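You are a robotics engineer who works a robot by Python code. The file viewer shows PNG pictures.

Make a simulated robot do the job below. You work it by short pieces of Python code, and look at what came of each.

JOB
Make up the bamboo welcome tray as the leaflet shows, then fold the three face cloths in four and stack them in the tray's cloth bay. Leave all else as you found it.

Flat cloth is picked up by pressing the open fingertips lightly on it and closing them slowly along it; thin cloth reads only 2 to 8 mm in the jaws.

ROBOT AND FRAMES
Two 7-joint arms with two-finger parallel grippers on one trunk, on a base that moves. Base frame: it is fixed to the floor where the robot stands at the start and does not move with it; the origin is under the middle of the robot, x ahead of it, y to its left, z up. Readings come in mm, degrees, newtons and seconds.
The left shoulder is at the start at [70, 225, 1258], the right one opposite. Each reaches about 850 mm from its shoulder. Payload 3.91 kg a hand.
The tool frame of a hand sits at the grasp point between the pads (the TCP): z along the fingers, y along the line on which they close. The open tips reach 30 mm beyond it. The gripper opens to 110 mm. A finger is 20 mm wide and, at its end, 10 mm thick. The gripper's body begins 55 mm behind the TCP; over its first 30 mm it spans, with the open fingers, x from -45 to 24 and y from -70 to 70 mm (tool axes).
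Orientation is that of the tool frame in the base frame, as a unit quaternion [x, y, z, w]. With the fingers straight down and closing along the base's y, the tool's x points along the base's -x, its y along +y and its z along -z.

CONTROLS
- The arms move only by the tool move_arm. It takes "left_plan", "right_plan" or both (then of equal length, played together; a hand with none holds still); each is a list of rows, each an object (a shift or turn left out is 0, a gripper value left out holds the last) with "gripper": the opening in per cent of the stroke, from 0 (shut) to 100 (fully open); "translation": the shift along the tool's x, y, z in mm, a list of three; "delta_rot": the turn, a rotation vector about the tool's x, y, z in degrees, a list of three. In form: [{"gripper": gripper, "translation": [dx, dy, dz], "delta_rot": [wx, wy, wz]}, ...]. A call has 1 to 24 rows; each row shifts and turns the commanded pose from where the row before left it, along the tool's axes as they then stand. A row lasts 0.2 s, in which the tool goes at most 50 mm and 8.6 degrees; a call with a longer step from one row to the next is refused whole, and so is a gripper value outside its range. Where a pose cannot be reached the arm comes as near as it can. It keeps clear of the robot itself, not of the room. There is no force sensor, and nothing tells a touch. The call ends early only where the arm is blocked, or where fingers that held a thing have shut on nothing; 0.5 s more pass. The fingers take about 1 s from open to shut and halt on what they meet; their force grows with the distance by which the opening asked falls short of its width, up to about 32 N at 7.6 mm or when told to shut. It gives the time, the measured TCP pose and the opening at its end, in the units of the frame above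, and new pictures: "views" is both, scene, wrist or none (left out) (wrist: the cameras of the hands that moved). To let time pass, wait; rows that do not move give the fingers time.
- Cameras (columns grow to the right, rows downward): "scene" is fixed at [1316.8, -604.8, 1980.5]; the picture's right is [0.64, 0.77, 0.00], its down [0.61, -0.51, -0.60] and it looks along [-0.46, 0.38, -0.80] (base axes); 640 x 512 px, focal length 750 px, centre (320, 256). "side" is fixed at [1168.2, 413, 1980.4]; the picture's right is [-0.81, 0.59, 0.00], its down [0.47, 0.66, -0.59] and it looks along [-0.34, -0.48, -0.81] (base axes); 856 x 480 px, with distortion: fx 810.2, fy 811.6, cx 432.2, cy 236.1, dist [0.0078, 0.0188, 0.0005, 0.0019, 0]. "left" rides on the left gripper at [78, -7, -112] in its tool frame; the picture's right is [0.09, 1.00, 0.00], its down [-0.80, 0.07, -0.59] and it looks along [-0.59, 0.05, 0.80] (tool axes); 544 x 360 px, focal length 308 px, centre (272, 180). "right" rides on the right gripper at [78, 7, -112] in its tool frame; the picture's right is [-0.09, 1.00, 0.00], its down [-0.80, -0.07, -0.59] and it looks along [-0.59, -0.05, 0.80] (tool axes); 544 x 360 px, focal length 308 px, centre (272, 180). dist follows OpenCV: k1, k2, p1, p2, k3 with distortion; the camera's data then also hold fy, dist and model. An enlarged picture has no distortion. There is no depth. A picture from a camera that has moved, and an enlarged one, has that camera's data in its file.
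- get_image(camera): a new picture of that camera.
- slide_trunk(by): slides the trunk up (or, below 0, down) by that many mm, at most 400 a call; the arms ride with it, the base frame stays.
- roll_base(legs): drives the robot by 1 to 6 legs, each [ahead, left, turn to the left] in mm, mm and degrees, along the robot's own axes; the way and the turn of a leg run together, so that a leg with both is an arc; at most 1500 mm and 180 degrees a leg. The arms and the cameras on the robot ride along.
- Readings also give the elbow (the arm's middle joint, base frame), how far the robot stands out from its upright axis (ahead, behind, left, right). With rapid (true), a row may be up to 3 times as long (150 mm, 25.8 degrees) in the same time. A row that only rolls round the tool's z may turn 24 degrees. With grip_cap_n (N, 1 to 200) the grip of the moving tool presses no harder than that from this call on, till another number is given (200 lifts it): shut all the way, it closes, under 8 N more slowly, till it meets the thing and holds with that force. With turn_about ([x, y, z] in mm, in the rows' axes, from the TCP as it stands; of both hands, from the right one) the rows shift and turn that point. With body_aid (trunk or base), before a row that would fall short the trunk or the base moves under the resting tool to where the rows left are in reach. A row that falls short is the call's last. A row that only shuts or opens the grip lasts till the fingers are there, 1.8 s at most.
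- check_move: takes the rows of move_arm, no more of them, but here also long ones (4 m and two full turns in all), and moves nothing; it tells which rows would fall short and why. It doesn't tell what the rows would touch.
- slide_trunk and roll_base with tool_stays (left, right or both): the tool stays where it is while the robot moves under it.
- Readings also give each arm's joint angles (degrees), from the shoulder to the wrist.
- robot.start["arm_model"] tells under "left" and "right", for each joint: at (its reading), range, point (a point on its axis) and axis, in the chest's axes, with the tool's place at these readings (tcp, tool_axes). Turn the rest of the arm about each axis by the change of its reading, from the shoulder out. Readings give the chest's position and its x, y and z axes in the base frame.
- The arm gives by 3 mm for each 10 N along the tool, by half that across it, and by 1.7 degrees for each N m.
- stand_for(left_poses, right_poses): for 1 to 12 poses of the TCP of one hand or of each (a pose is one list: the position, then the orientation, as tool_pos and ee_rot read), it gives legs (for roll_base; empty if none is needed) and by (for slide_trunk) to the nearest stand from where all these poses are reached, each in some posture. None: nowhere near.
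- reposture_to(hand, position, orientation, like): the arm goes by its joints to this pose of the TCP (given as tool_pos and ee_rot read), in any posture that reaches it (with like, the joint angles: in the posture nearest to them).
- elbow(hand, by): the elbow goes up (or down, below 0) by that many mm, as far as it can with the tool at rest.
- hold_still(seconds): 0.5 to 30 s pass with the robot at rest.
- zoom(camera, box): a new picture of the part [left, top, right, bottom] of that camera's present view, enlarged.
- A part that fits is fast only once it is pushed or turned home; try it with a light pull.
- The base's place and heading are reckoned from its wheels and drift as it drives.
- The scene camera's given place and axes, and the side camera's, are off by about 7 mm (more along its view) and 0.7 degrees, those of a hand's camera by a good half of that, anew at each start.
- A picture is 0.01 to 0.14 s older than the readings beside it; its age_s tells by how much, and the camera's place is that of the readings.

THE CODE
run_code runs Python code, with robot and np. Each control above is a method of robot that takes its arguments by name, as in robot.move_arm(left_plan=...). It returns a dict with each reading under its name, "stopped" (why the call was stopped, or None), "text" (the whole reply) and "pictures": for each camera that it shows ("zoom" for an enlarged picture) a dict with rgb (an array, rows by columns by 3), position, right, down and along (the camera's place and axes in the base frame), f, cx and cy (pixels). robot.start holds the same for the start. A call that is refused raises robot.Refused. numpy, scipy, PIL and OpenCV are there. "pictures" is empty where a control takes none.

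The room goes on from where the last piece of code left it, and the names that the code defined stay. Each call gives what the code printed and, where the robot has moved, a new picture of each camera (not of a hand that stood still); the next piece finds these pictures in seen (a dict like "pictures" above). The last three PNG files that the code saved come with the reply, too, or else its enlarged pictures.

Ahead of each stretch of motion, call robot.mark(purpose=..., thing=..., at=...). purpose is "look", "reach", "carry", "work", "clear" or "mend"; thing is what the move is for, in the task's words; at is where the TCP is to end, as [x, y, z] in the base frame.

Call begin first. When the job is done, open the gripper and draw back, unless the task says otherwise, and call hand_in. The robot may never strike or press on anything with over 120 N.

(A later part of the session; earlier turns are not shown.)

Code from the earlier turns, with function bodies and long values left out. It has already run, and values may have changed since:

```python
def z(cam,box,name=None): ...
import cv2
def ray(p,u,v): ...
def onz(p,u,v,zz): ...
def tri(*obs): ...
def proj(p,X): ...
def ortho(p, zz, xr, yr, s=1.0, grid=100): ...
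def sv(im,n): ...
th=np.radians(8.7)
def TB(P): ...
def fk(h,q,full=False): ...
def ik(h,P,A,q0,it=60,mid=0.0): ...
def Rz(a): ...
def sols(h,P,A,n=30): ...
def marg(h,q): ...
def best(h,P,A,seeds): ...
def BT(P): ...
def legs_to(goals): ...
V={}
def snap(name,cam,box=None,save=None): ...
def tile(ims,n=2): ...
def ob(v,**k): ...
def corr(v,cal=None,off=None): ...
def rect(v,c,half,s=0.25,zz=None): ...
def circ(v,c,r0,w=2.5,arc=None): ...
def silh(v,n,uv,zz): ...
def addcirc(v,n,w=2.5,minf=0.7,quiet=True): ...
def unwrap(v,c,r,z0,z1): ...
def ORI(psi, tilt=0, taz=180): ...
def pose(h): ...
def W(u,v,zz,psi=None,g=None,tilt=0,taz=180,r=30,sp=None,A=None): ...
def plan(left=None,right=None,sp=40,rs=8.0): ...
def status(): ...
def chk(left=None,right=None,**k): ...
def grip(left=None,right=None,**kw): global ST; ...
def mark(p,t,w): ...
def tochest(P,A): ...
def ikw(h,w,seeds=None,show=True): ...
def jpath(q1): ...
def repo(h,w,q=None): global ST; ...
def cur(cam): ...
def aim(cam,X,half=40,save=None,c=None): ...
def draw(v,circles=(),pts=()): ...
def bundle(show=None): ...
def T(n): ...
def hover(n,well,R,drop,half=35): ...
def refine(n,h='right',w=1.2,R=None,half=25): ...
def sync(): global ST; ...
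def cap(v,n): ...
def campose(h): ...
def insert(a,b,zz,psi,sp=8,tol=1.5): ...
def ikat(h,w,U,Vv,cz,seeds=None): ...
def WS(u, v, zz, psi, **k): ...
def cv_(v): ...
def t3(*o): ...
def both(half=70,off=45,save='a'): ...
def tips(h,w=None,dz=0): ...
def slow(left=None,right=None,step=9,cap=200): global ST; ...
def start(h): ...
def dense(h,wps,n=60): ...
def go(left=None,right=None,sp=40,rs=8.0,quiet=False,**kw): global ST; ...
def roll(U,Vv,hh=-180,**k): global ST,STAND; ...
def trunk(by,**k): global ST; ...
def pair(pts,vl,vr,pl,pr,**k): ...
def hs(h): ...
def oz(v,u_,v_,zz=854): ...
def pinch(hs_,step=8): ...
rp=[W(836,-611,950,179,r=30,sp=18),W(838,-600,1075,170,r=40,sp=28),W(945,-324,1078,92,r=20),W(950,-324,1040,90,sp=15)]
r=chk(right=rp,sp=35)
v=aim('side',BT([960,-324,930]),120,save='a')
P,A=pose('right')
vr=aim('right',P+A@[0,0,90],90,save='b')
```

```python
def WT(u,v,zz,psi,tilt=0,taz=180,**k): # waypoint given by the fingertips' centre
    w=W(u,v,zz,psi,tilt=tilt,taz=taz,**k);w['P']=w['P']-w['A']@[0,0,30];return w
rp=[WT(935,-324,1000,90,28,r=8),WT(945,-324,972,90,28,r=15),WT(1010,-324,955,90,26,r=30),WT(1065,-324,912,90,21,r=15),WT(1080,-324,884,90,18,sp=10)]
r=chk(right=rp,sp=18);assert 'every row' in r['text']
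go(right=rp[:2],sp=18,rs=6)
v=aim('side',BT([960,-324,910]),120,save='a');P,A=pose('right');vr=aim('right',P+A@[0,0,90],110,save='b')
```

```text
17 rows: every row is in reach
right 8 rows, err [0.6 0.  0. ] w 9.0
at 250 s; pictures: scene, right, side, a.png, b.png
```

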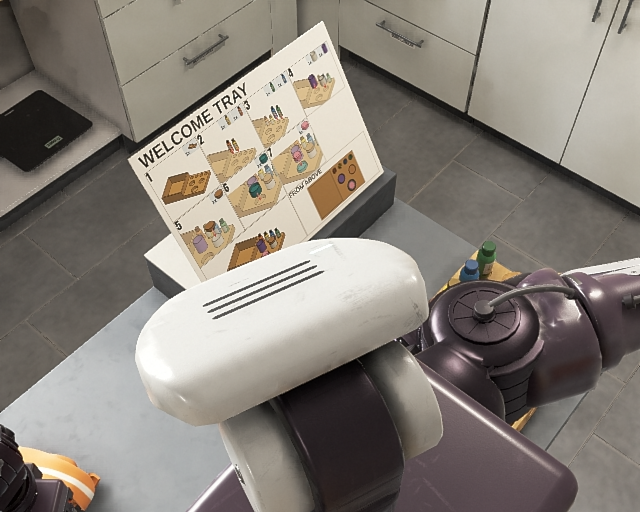

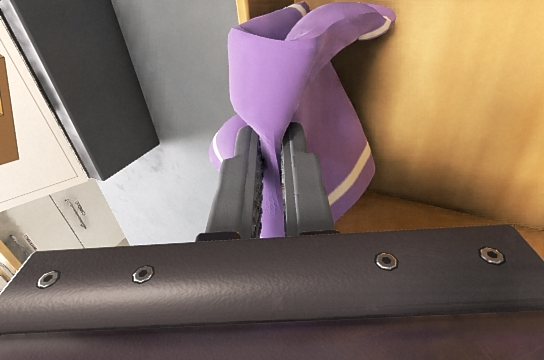

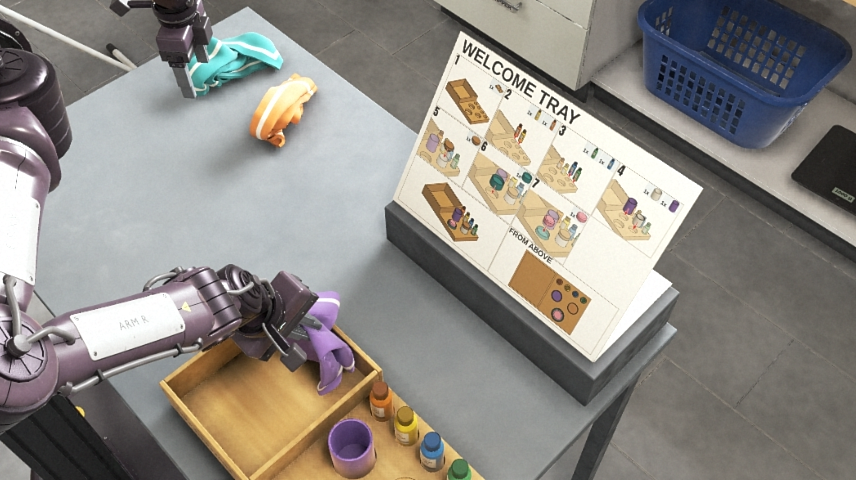

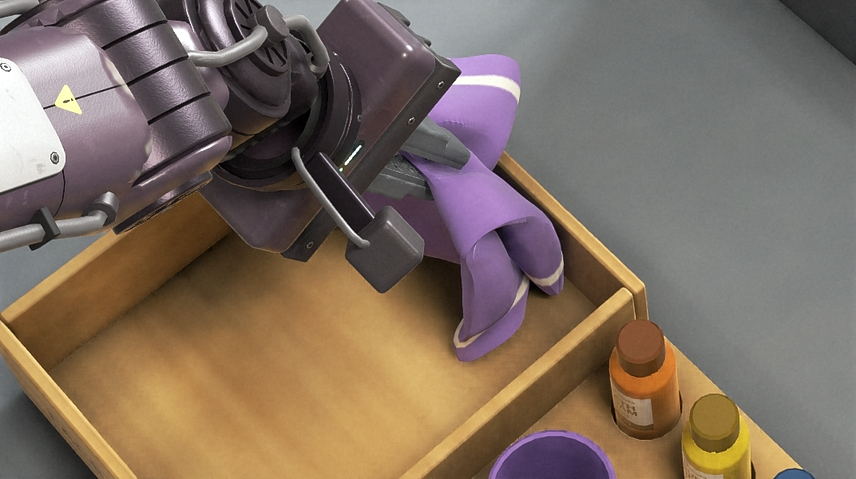

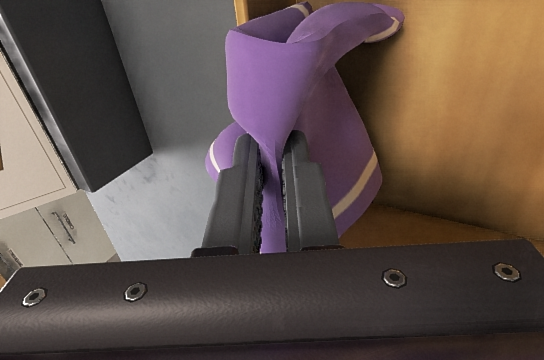

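```python
rp2=[WT(1000,-324,966,90,27,r=30),WT(1050,-324,940,90,23)]
go(right=rp2,sp=15)
v=aim('side',BT([1000,-324,900]),120,save='a');P,A=pose('right');vr=hs('right');sv(V[vr]['p']['rgb'],'b')
```

```text
right 9 rows, err [-0.7 -0.  -0.5] w 9.0
at 253 s; pictures: scene, right, side, a.png, b.png
```

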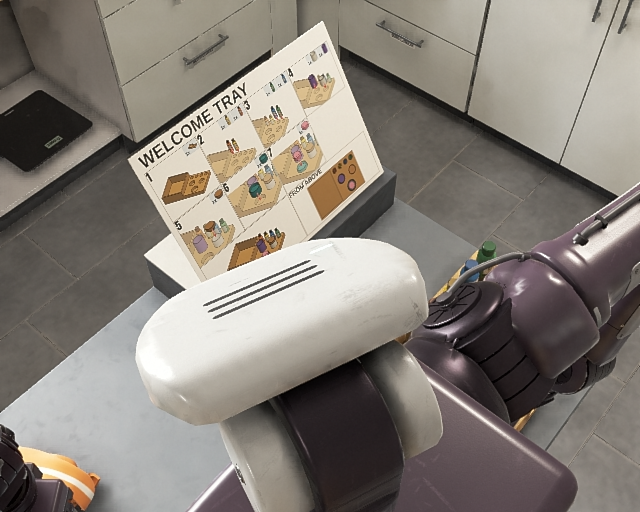

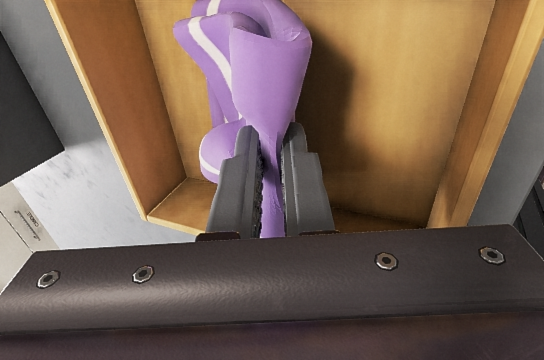

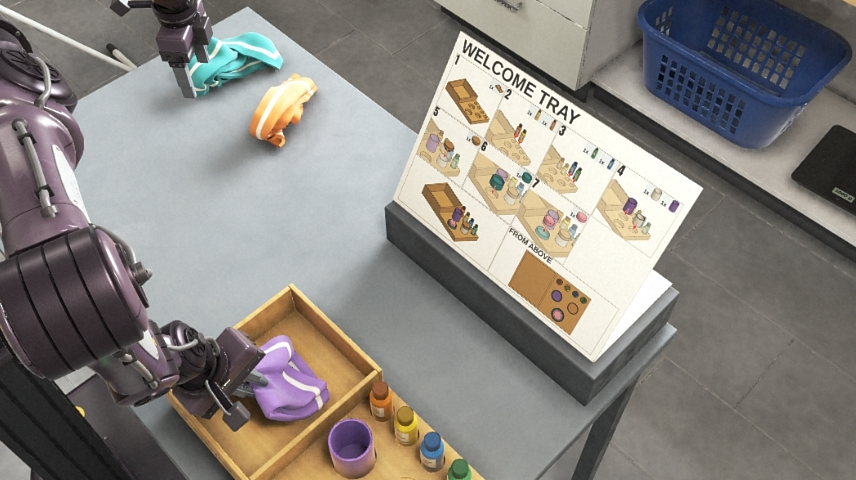

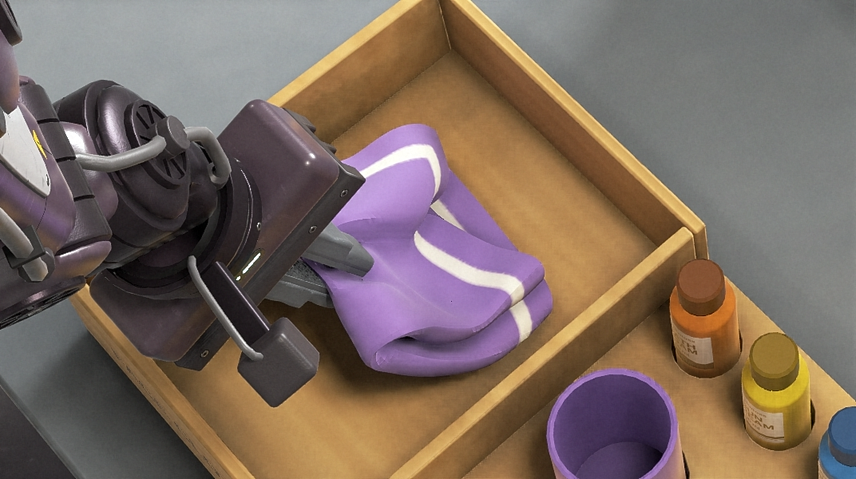

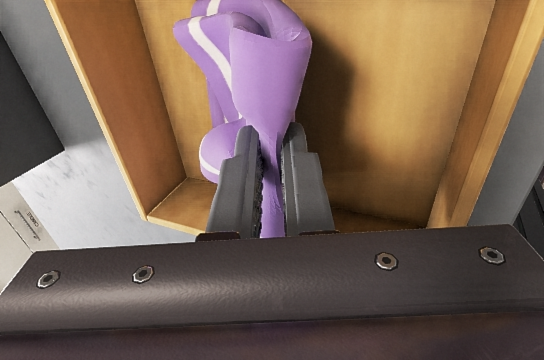

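```python
go(right=[WT(1070,-324,908,90,21,r=10),WT(1080,-324,880,90,18,sp=10)],sp=15)
v=aim('side',BT([1020,-324,880]),110,save='a');vr=hs('right');sv(V[vr]['p']['rgb'],'b')
```

```text
right 7 rows, err [-0.1  0.1  0.3] w 9.0
at 254 s; pictures: scene, right, side, a.png, b.png
```

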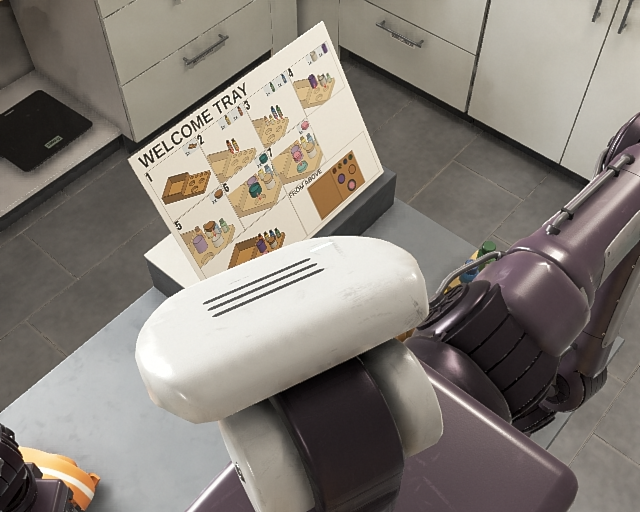

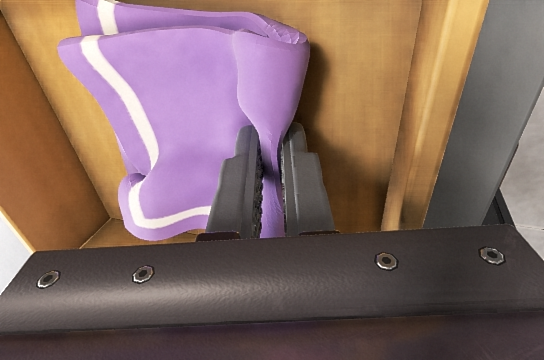

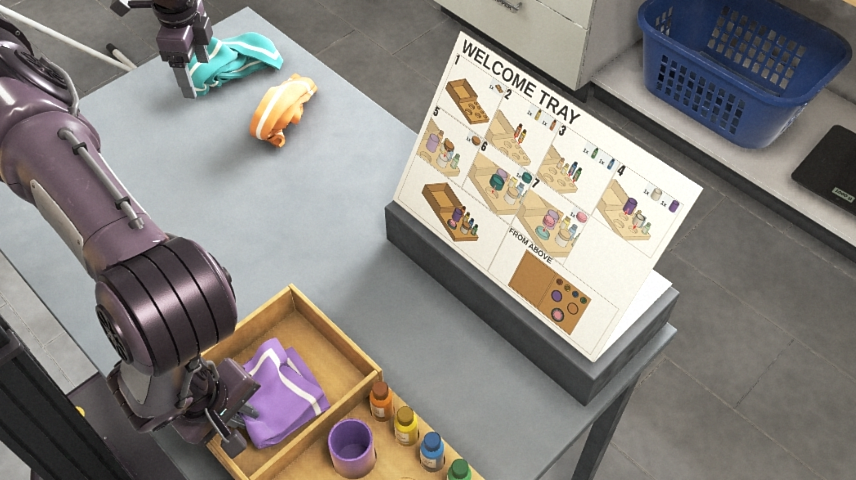

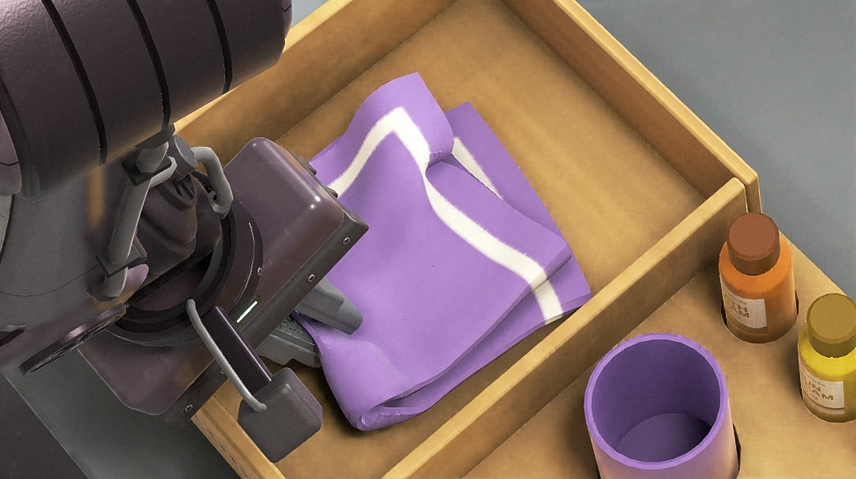

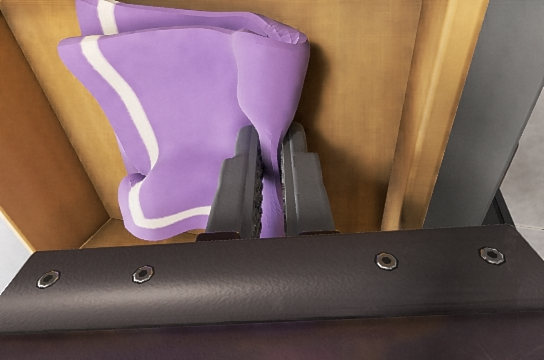

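```python
mark('clear','purple face cloth',W(1050,-324,985))
rp=[WT(1086,-324,884,90,18,g=34,r=0,sp=2.5),WT(1094,-324,925,90,14,g=36,r=10,sp=12),WT(1050,-324,965,90,0,g=60,sp=25)]
r=chk(right=rp);assert 'every row' in r['text']
go(right=rp)
v=aim('side',BT([1030,-324,880]),100,save='a');vr=hs('right');sv(V[vr]['p']['rgb'],'b')
```

```text
10 rows: every row is in reach
right 10 rows, err [ 0.7  0.9 -0.6] w 59.8
at 258 s; pictures: scene, right, side, a.png, b.png
```

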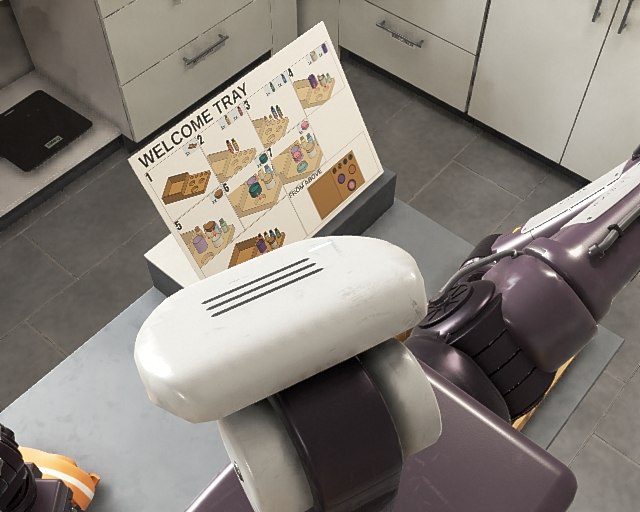

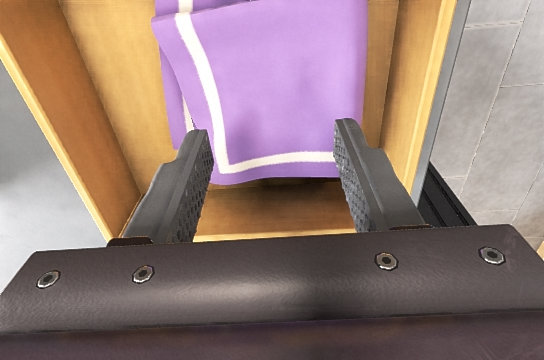

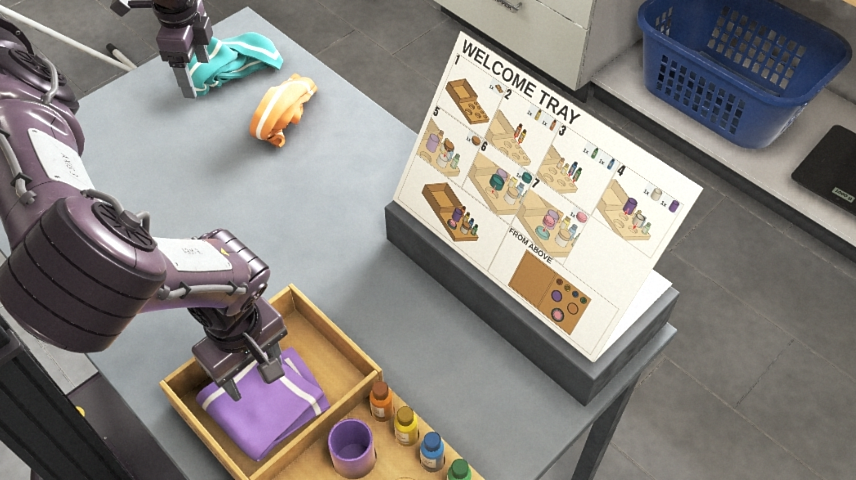

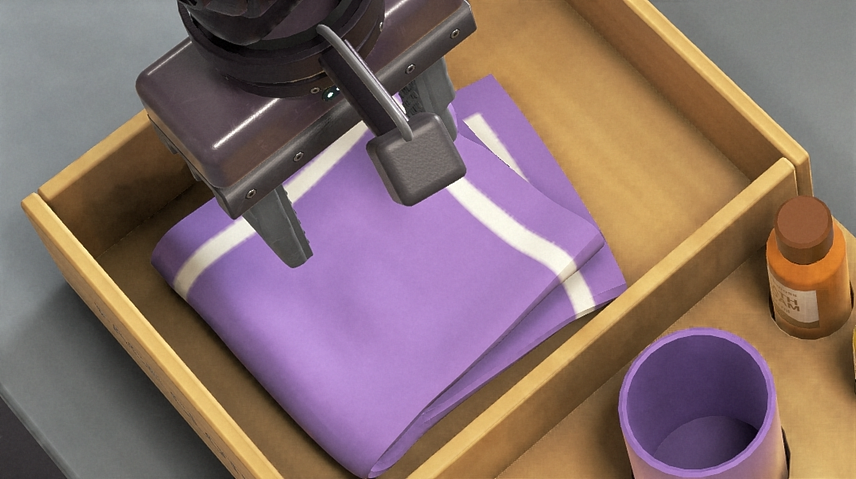

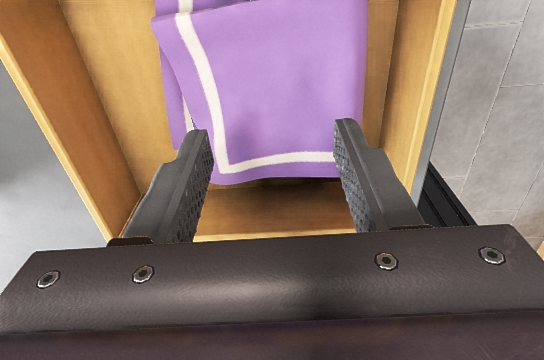

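```python
def tortho(p,zz,ur,vr_,s=0.4,grid=50):
    us=np.arange(ur[0],ur[1],s);vs_=np.arange(vr_[0],vr_[1],s)   # down = toward the robot (+u), right = robot's right (+v)
    Vv,U=np.meshgrid(vs_,us)
    P=np.stack([U*np.cos(th)-Vv*np.sin(th),U*np.sin(th)+Vv*np.cos(th),np.full_like(U,zz)],-1).reshape(-1,3)
    uv=proj(p,P).reshape(U.shape+(2,)).astype(np.float32)
    im=cv2.remap(p['rgb'],uv[...,0]-.5,uv[...,1]-.5,cv2.INTER_CUBIC)
    for u_ in range(int(np.ceil(ur[0]/grid))*grid,int(ur[1]),grid):
        r=int((u_-ur[0])/s);cv2.putText(im,str(u_),(2,r+4),0,0.4,(255,0,0),1)
        for v_ in range(int(np.ceil(vr_[0]/grid))*grid,int(vr_[1]),grid):
            cv2.drawMarker(im,(int((v_-vr_[0])/s),r),(255,0,0),cv2.MARKER_CROSS,5,1)
    for v_ in range(int(np.ceil(vr_[0]/grid))*grid,int(vr_[1]),grid): cv2.putText(im,str(v_),(int((v_-vr_[0])/s)-18,12),0,0.4,(255,0,0),1)
    return im
vz=aim('right',BT([1000,-350,875]),60)
sv(tile([tortho(cv_(v),875,(930,1160),(-450,-220)),tortho(cv_(vr),875,(930,1160),(-450,-220))]),'a');sv(V[vz]['p']['rgb'],'b')
```

```text
at 258 s; pictures: a.png, b.png
```

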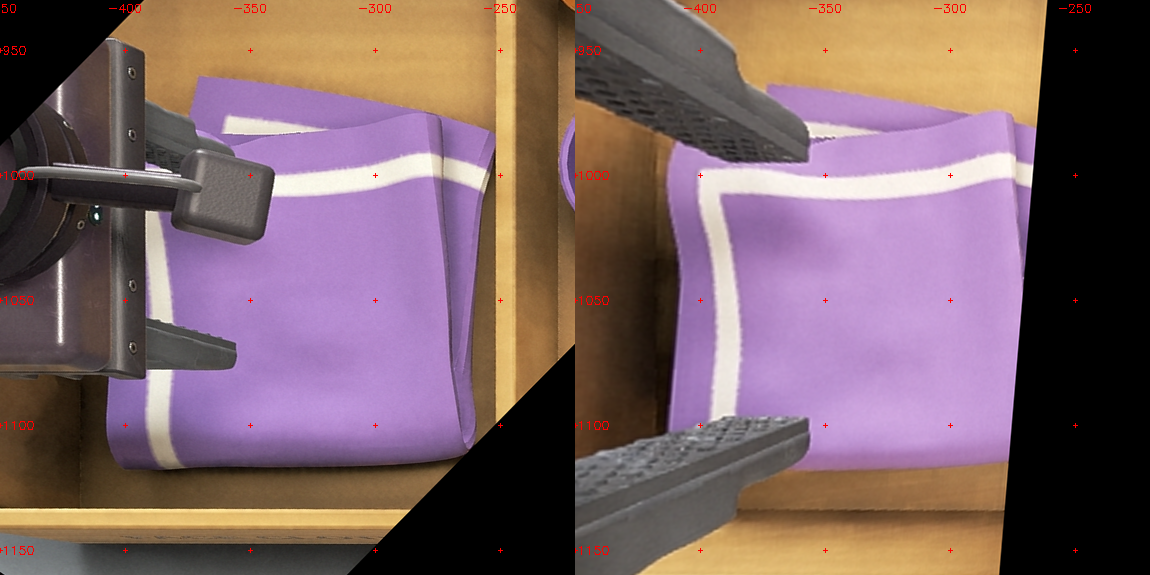

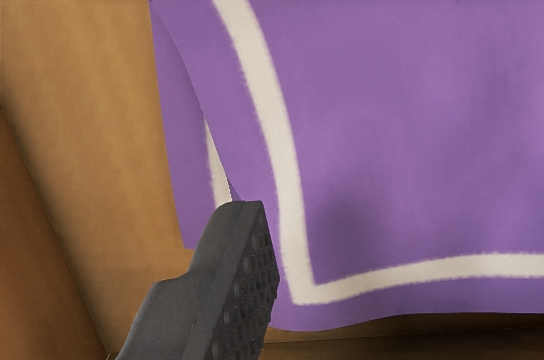

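```python
rp=[W(1020,-360,990,150,g=56,r=30),W(995,-388,965,215,g=56)]
r=chk(right=rp);assert 'every row' in r['text']
mark('mend','purple face cloth',W(998,-388,903));go(right=rp)
v=aim('side',BT([1020,-340,880]),100,save='a');vr=aim('right',BT([1000,-370,875]),75);sv(cv2.resize(V[vr]['p']['rgb'],None,fx=1.7,fy=1.7,interpolation=cv2.INTER_CUBIC),'b')
```

```text
17 rows: every row is in reach
right 17 rows, err [ 0.2  0.  -0.5] w 56.8
at 261 s; pictures: scene, right, side, a.png, b.png
```

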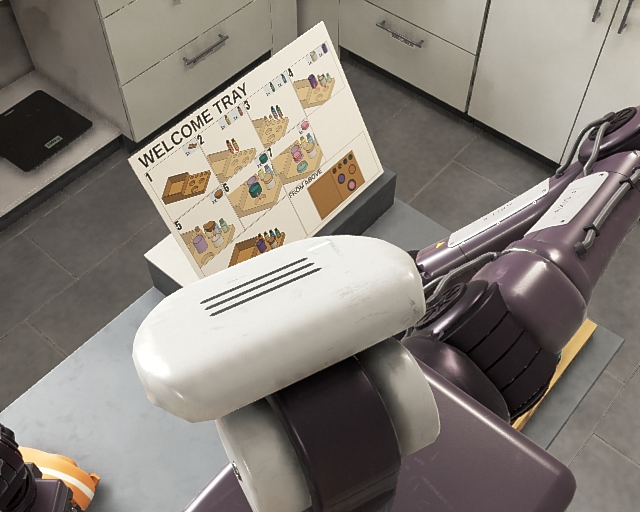

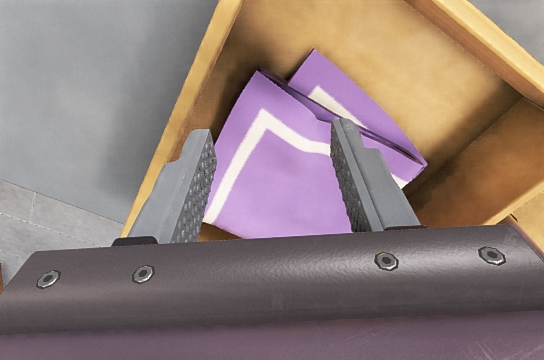

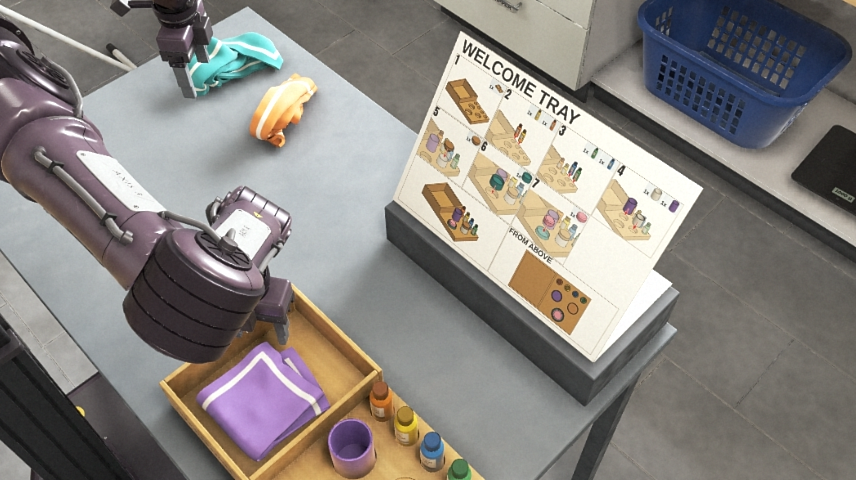

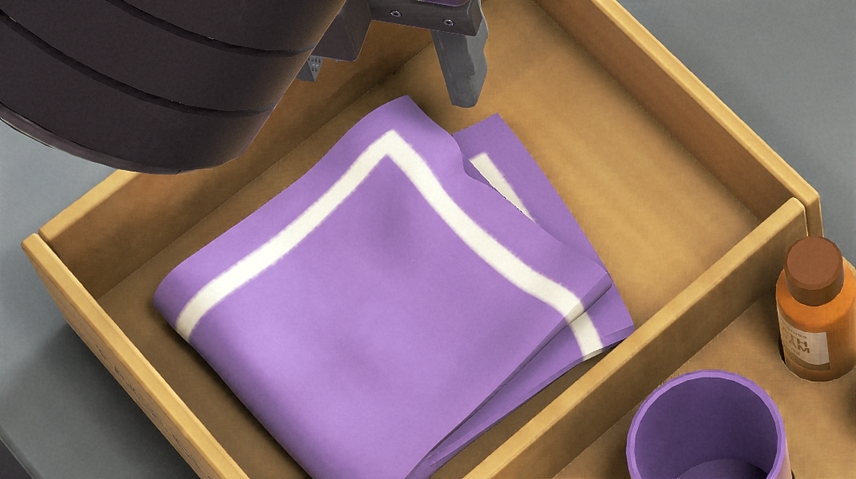

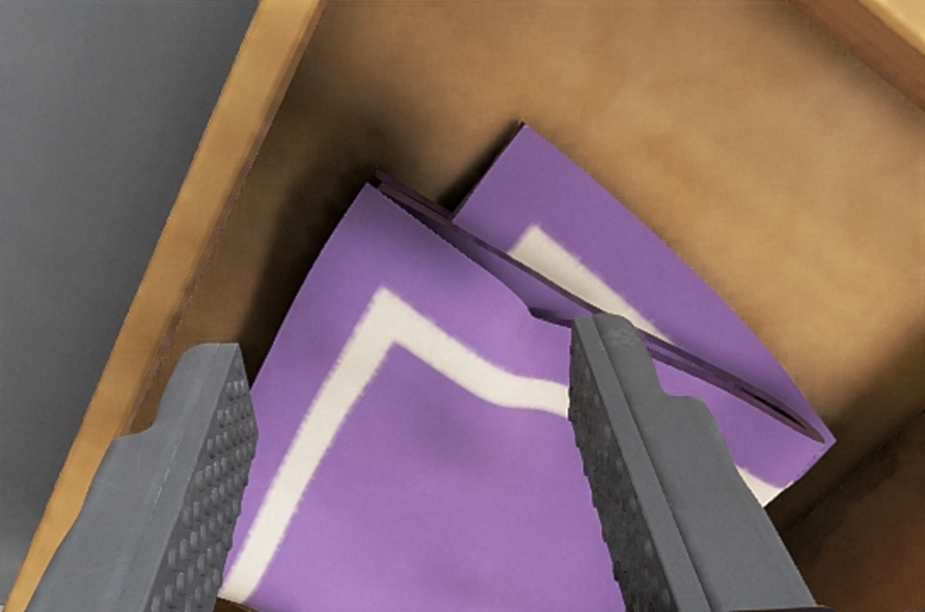

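```python
k=1/1.7
print('top free',t3((vr,368*k,184*k),(v,408,96)),'layer3',oz(vr,376*k,174*k,866))
print('bottom free',t3((vr,524*k,125*k),(v,498,113)))
print('top closed',t3((vr,822*k,437*k),(v,610,283)))
print('bottom closed',t3((vr,836*k,440*k),(v,633,326)))
print('hump',t3((vr,530*k,308*k),(v,463,165)))
print('stripe corner',t3((vr,383*k,287*k),(v,392,130)))
print('fold free end',oz(v,155,297,872))
```

```text
top free (array([ 984.1, -403.8,  877.3]), np.float64(1.4)) layer3 [ 985.5 -402.9  866. ]
bottom free (array([ 958.3, -377.7,  862.3]), np.float64(1.5))
top closed (array([ 980. , -272.1,  883.4]), np.float64(0.8))
bottom closed (array([ 982.5, -256.6,  869.7]), np.float64(0.8))
hump (array([ 988.9, -357.9,  882.5]), np.float64(0.9))
stripe corner (array([1000.7, -390.8,  885.5]), np.float64(1.0))
fold free end [1114.6 -404.1  872. ]
at 261 s; pictures: none, as the robot has not moved
```

```python
go(right=[WT(1000,-388,895,230,g=54,r=0,sp=18),WT(1000,-388,869,230,g=54,sp=9)])
pinch(['right'])
v=aim('side',BT([1020,-340,880]),100,save='a');vr=hs('right')
```

```text
right 7 rows, err [-0.1 -0.2  0.6] w 53.8
right width 14.7 [1000.5 -388.6  899.6] None
right width 9.8 None
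at 266 s; pictures: scene, right, side, a.png
```

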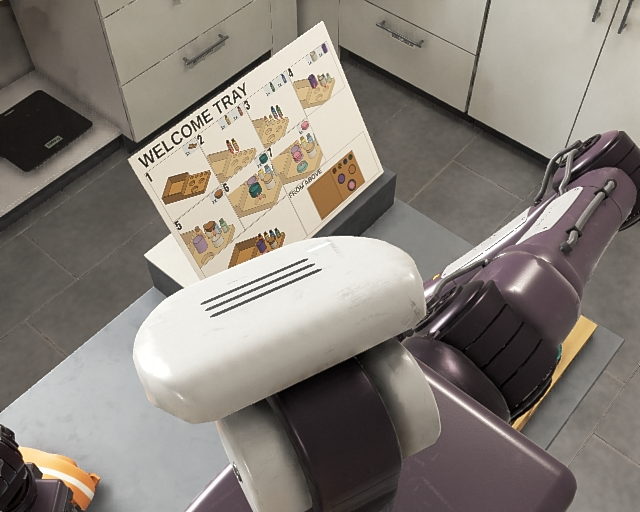

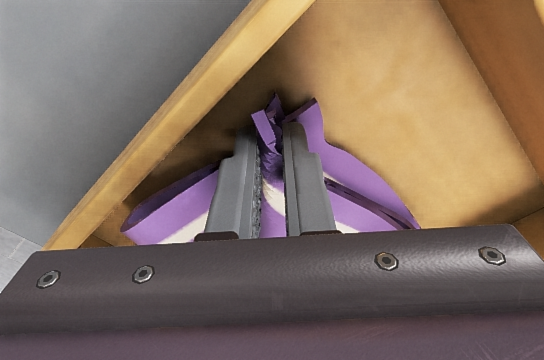

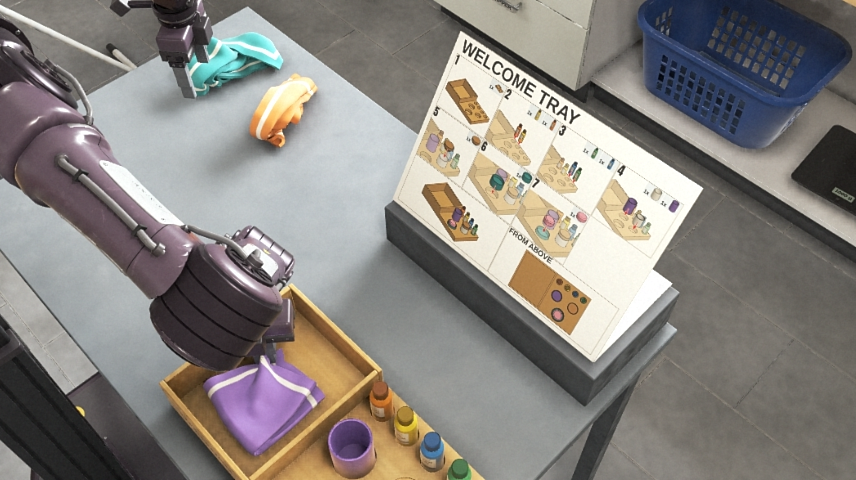

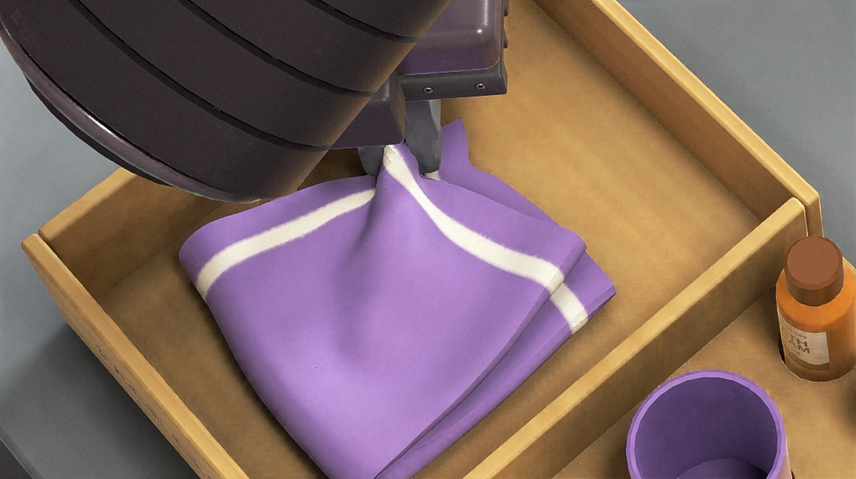

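```python
status()
go(right=[WT(998,-386,890,228)],sp=10)
v=aim('side',BT([1020,-340,880]),100,save='a');vr=aim('right',BT([990,-380,880]),70);sv(cv2.resize(V[vr]['p']['rgb'],None,fx=1.7,fy=1.7,interpolation=cv2.INTER_CUBIC),'b')
```

```text
left [ 779.8 -830.8 1039.8] psi 310.1 tilt 0.3 w 78.7 [  93.   31. -115.  106.  -67.   -4.  114.] elb [  862. -1082.  1418.]
right [1000.5 -388.6  899.8] psi 230.2 tilt 0.3 w 9.8 [  23.   83.  -85.  120.  -34.  -32. -121.] elb [1107. -197. 1364.]
t 266.1 stopped None
right 3 rows, err [-0.1  0.1 -0.1] w 9.6
at 267 s; pictures: scene, right, side, a.png, b.png
```

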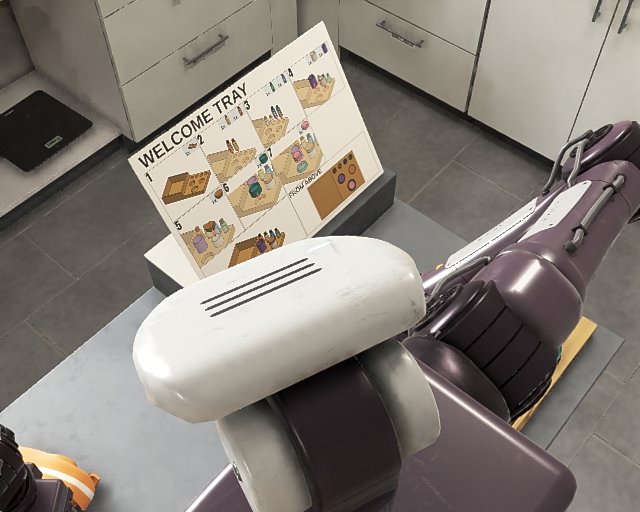

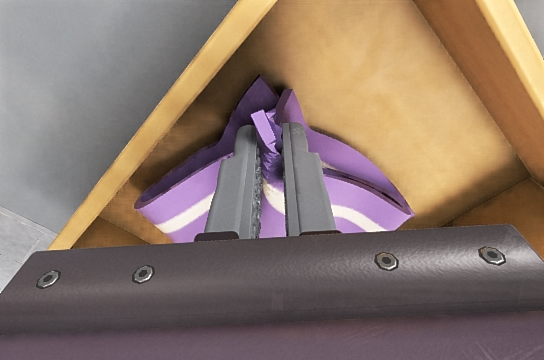

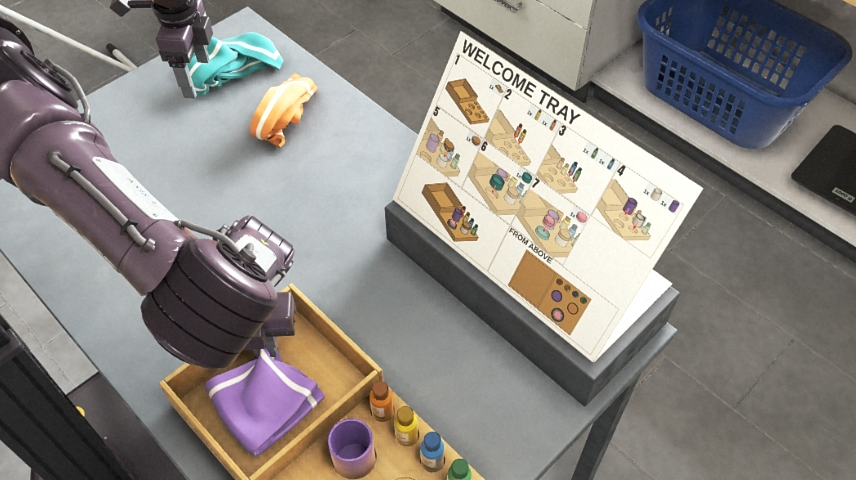

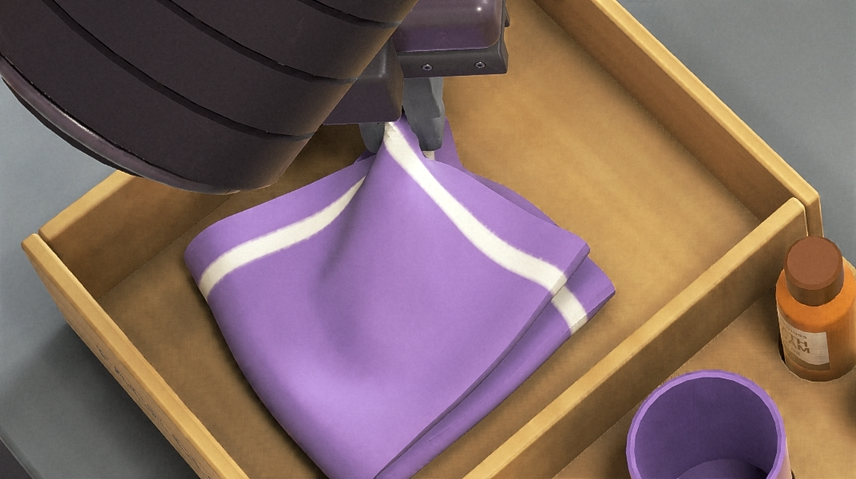

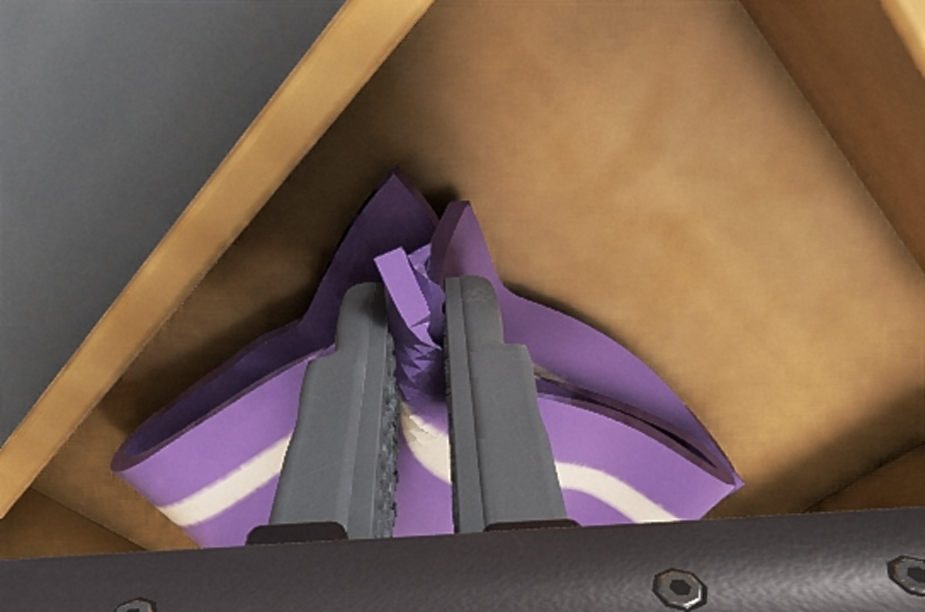

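```python
k=1/1.7
print('layer1 corner',oz(vr,395*k,172*k,864))
print('layer2 corner',[oz(vr,462*k,203*k,zz) for zz in (866,875,885)])
print('top corner',[oz(vr,385*k,254*k,zz) for zz in (888,895)])
print('top closed',t3((vr,733*k,478*k),(v,590,250)),'bottom closed',t3((vr,744*k,484*k),(v,616,291)))
print('fold free end',t3((vr,112*k,467*k),(v,184,255)))
sv(tortho(cv_(v),875,(930,1160),(-450,-220)),'a')
```

```text
layer1 corner [ 984.2 -406.8  864. ]
layer2 corner [array([ 978.4, -391.1,  866. ]), array([ 976.4, -393.7,  875. ]), array([ 974.3, -396.6,  885. ])]
top corner [array([ 992.3, -401.4,  888. ]), array([ 989.9, -403.2,  895. ])]
top closed (array([ 976.5, -289.1,  883.8]), np.float64(1.0)) bottom closed (array([ 978.2, -272.5,  872.2]), np.float64(1.1))
fold free end (array([1095.9, -410.7,  875.3]), np.float64(1.1))
at 267 s; pictures: a.png
```

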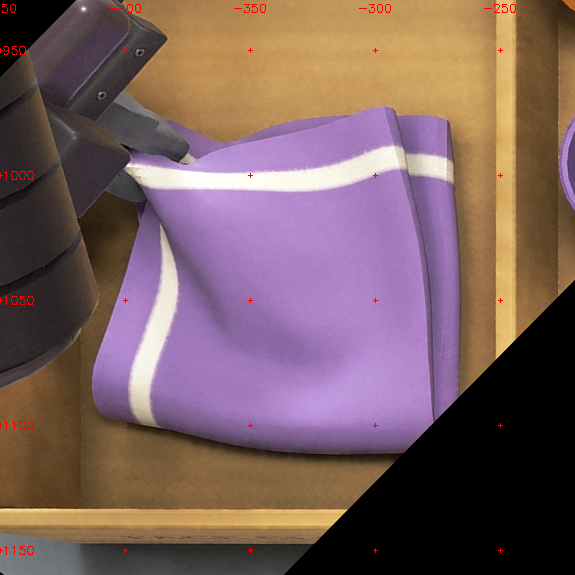

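```python
go(right=[WT(993,-378,882,222,r=0,sp=7),WT(992,-377,885,222,g=50,r=0,sp=0.9),WT(985,-385,950,215,g=60,sp=18)])
v=aim('side',BT([1020,-340,880]),100);vr=aim('right',BT([1000,-370,875]),75);sv(cv2.resize(V[vr]['p']['rgb'],None,fx=1.7,fy=1.7,interpolation=cv2.INTER_CUBIC),'b')
sv(tortho(cv_(v),875,(930,1160),(-450,-220)),'a')
```

```text
right 11 rows, err [0.8 0.5 0. ] w 59.7
at 275 s; pictures: scene, right, side, b.png, a.png
```

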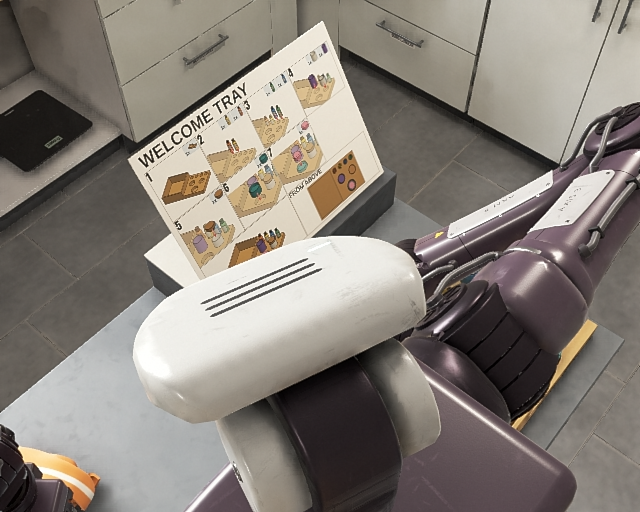

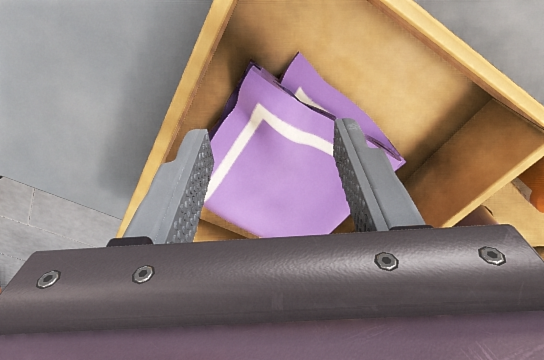

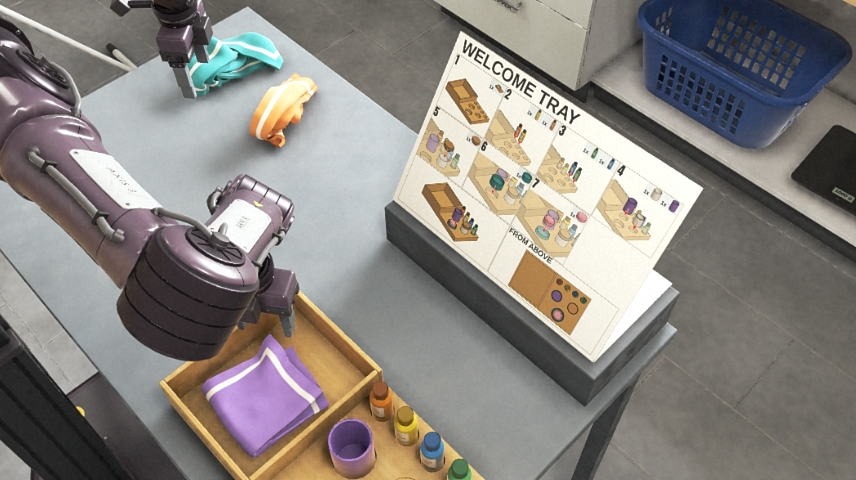

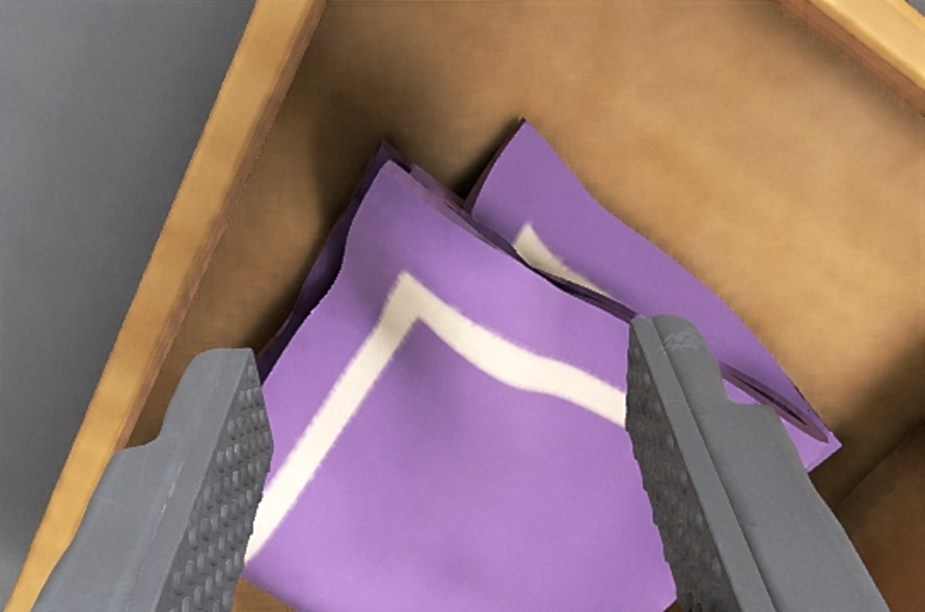

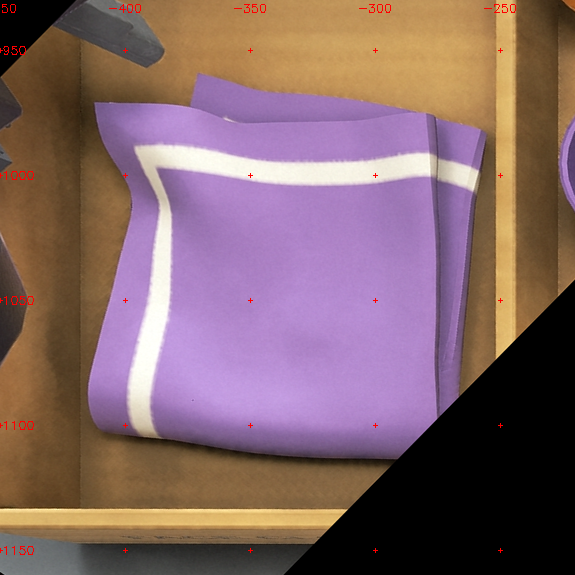

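```python
v1=aim('right',BT([972,-388,868]),28);v2=aim('right',BT([980,-280,872]),32);v3=aim('side',BT([985,-290,872]),40)
sv(cv2.resize(V[v1]['p']['rgb'],None,fx=1.7,fy=1.7,interpolation=cv2.INTER_CUBIC),'a')
g=lambda im:(255*(im/255.)**0.6).astype(np.uint8)
sv(g(cv2.resize(V[v1]['p']['rgb'],None,fx=1.7,fy=1.7,interpolation=cv2.INTER_CUBIC)),'a');sv(g(V[v2]['p']['rgb']),'b');sv(V[v3]['p']['rgb'],'c')
```

```text
at 275 s; pictures: a.png, b.png, c.png
```

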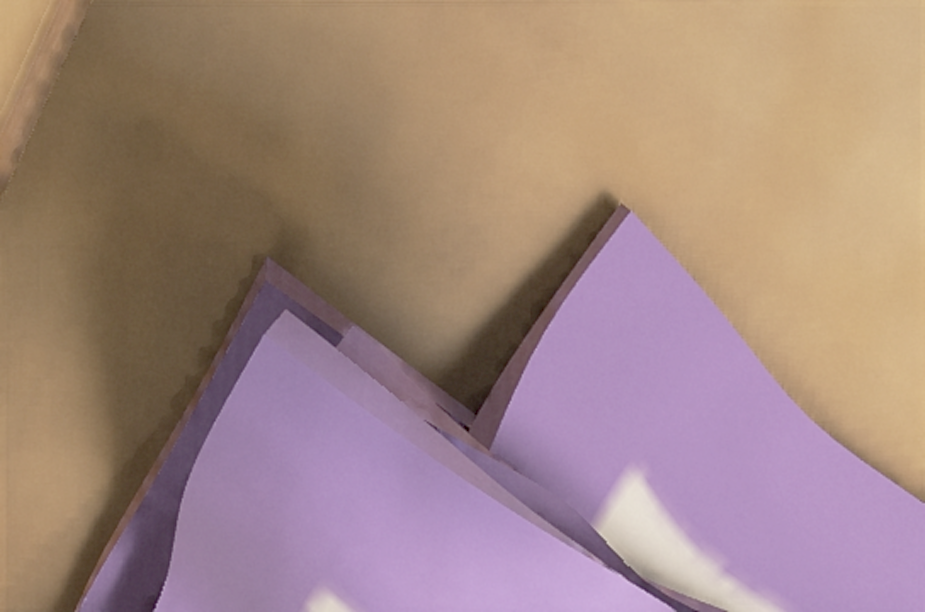

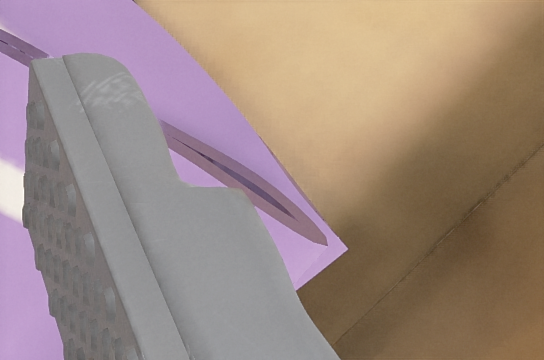

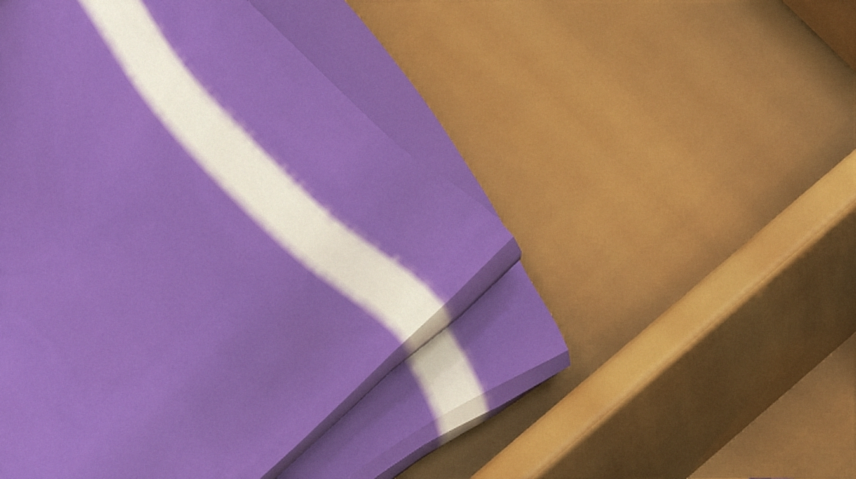

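```python
mark('mend','purple face cloth',W(964,-395,892))
rp=[WT(966,-365,905,185,g=0,r=10,sp=12),WT(963,-361,880,180,g=0,r=0,sp=12),WT(963,-361,862,180,g=0,sp=6)]
go(right=rp);print(TB(pose('right')[0]))
v=aim('side',BT([1000,-340,880]),80,save='a');vr=aim('right',BT([972,-365,868]),55,save='b')
```

```text
right 11 rows, err [-0.3 -0.4  1.2] w 0.0
[ 962.7 -361.4  893.2]
at 278 s; pictures: scene, right, side, a.png, b.png
```

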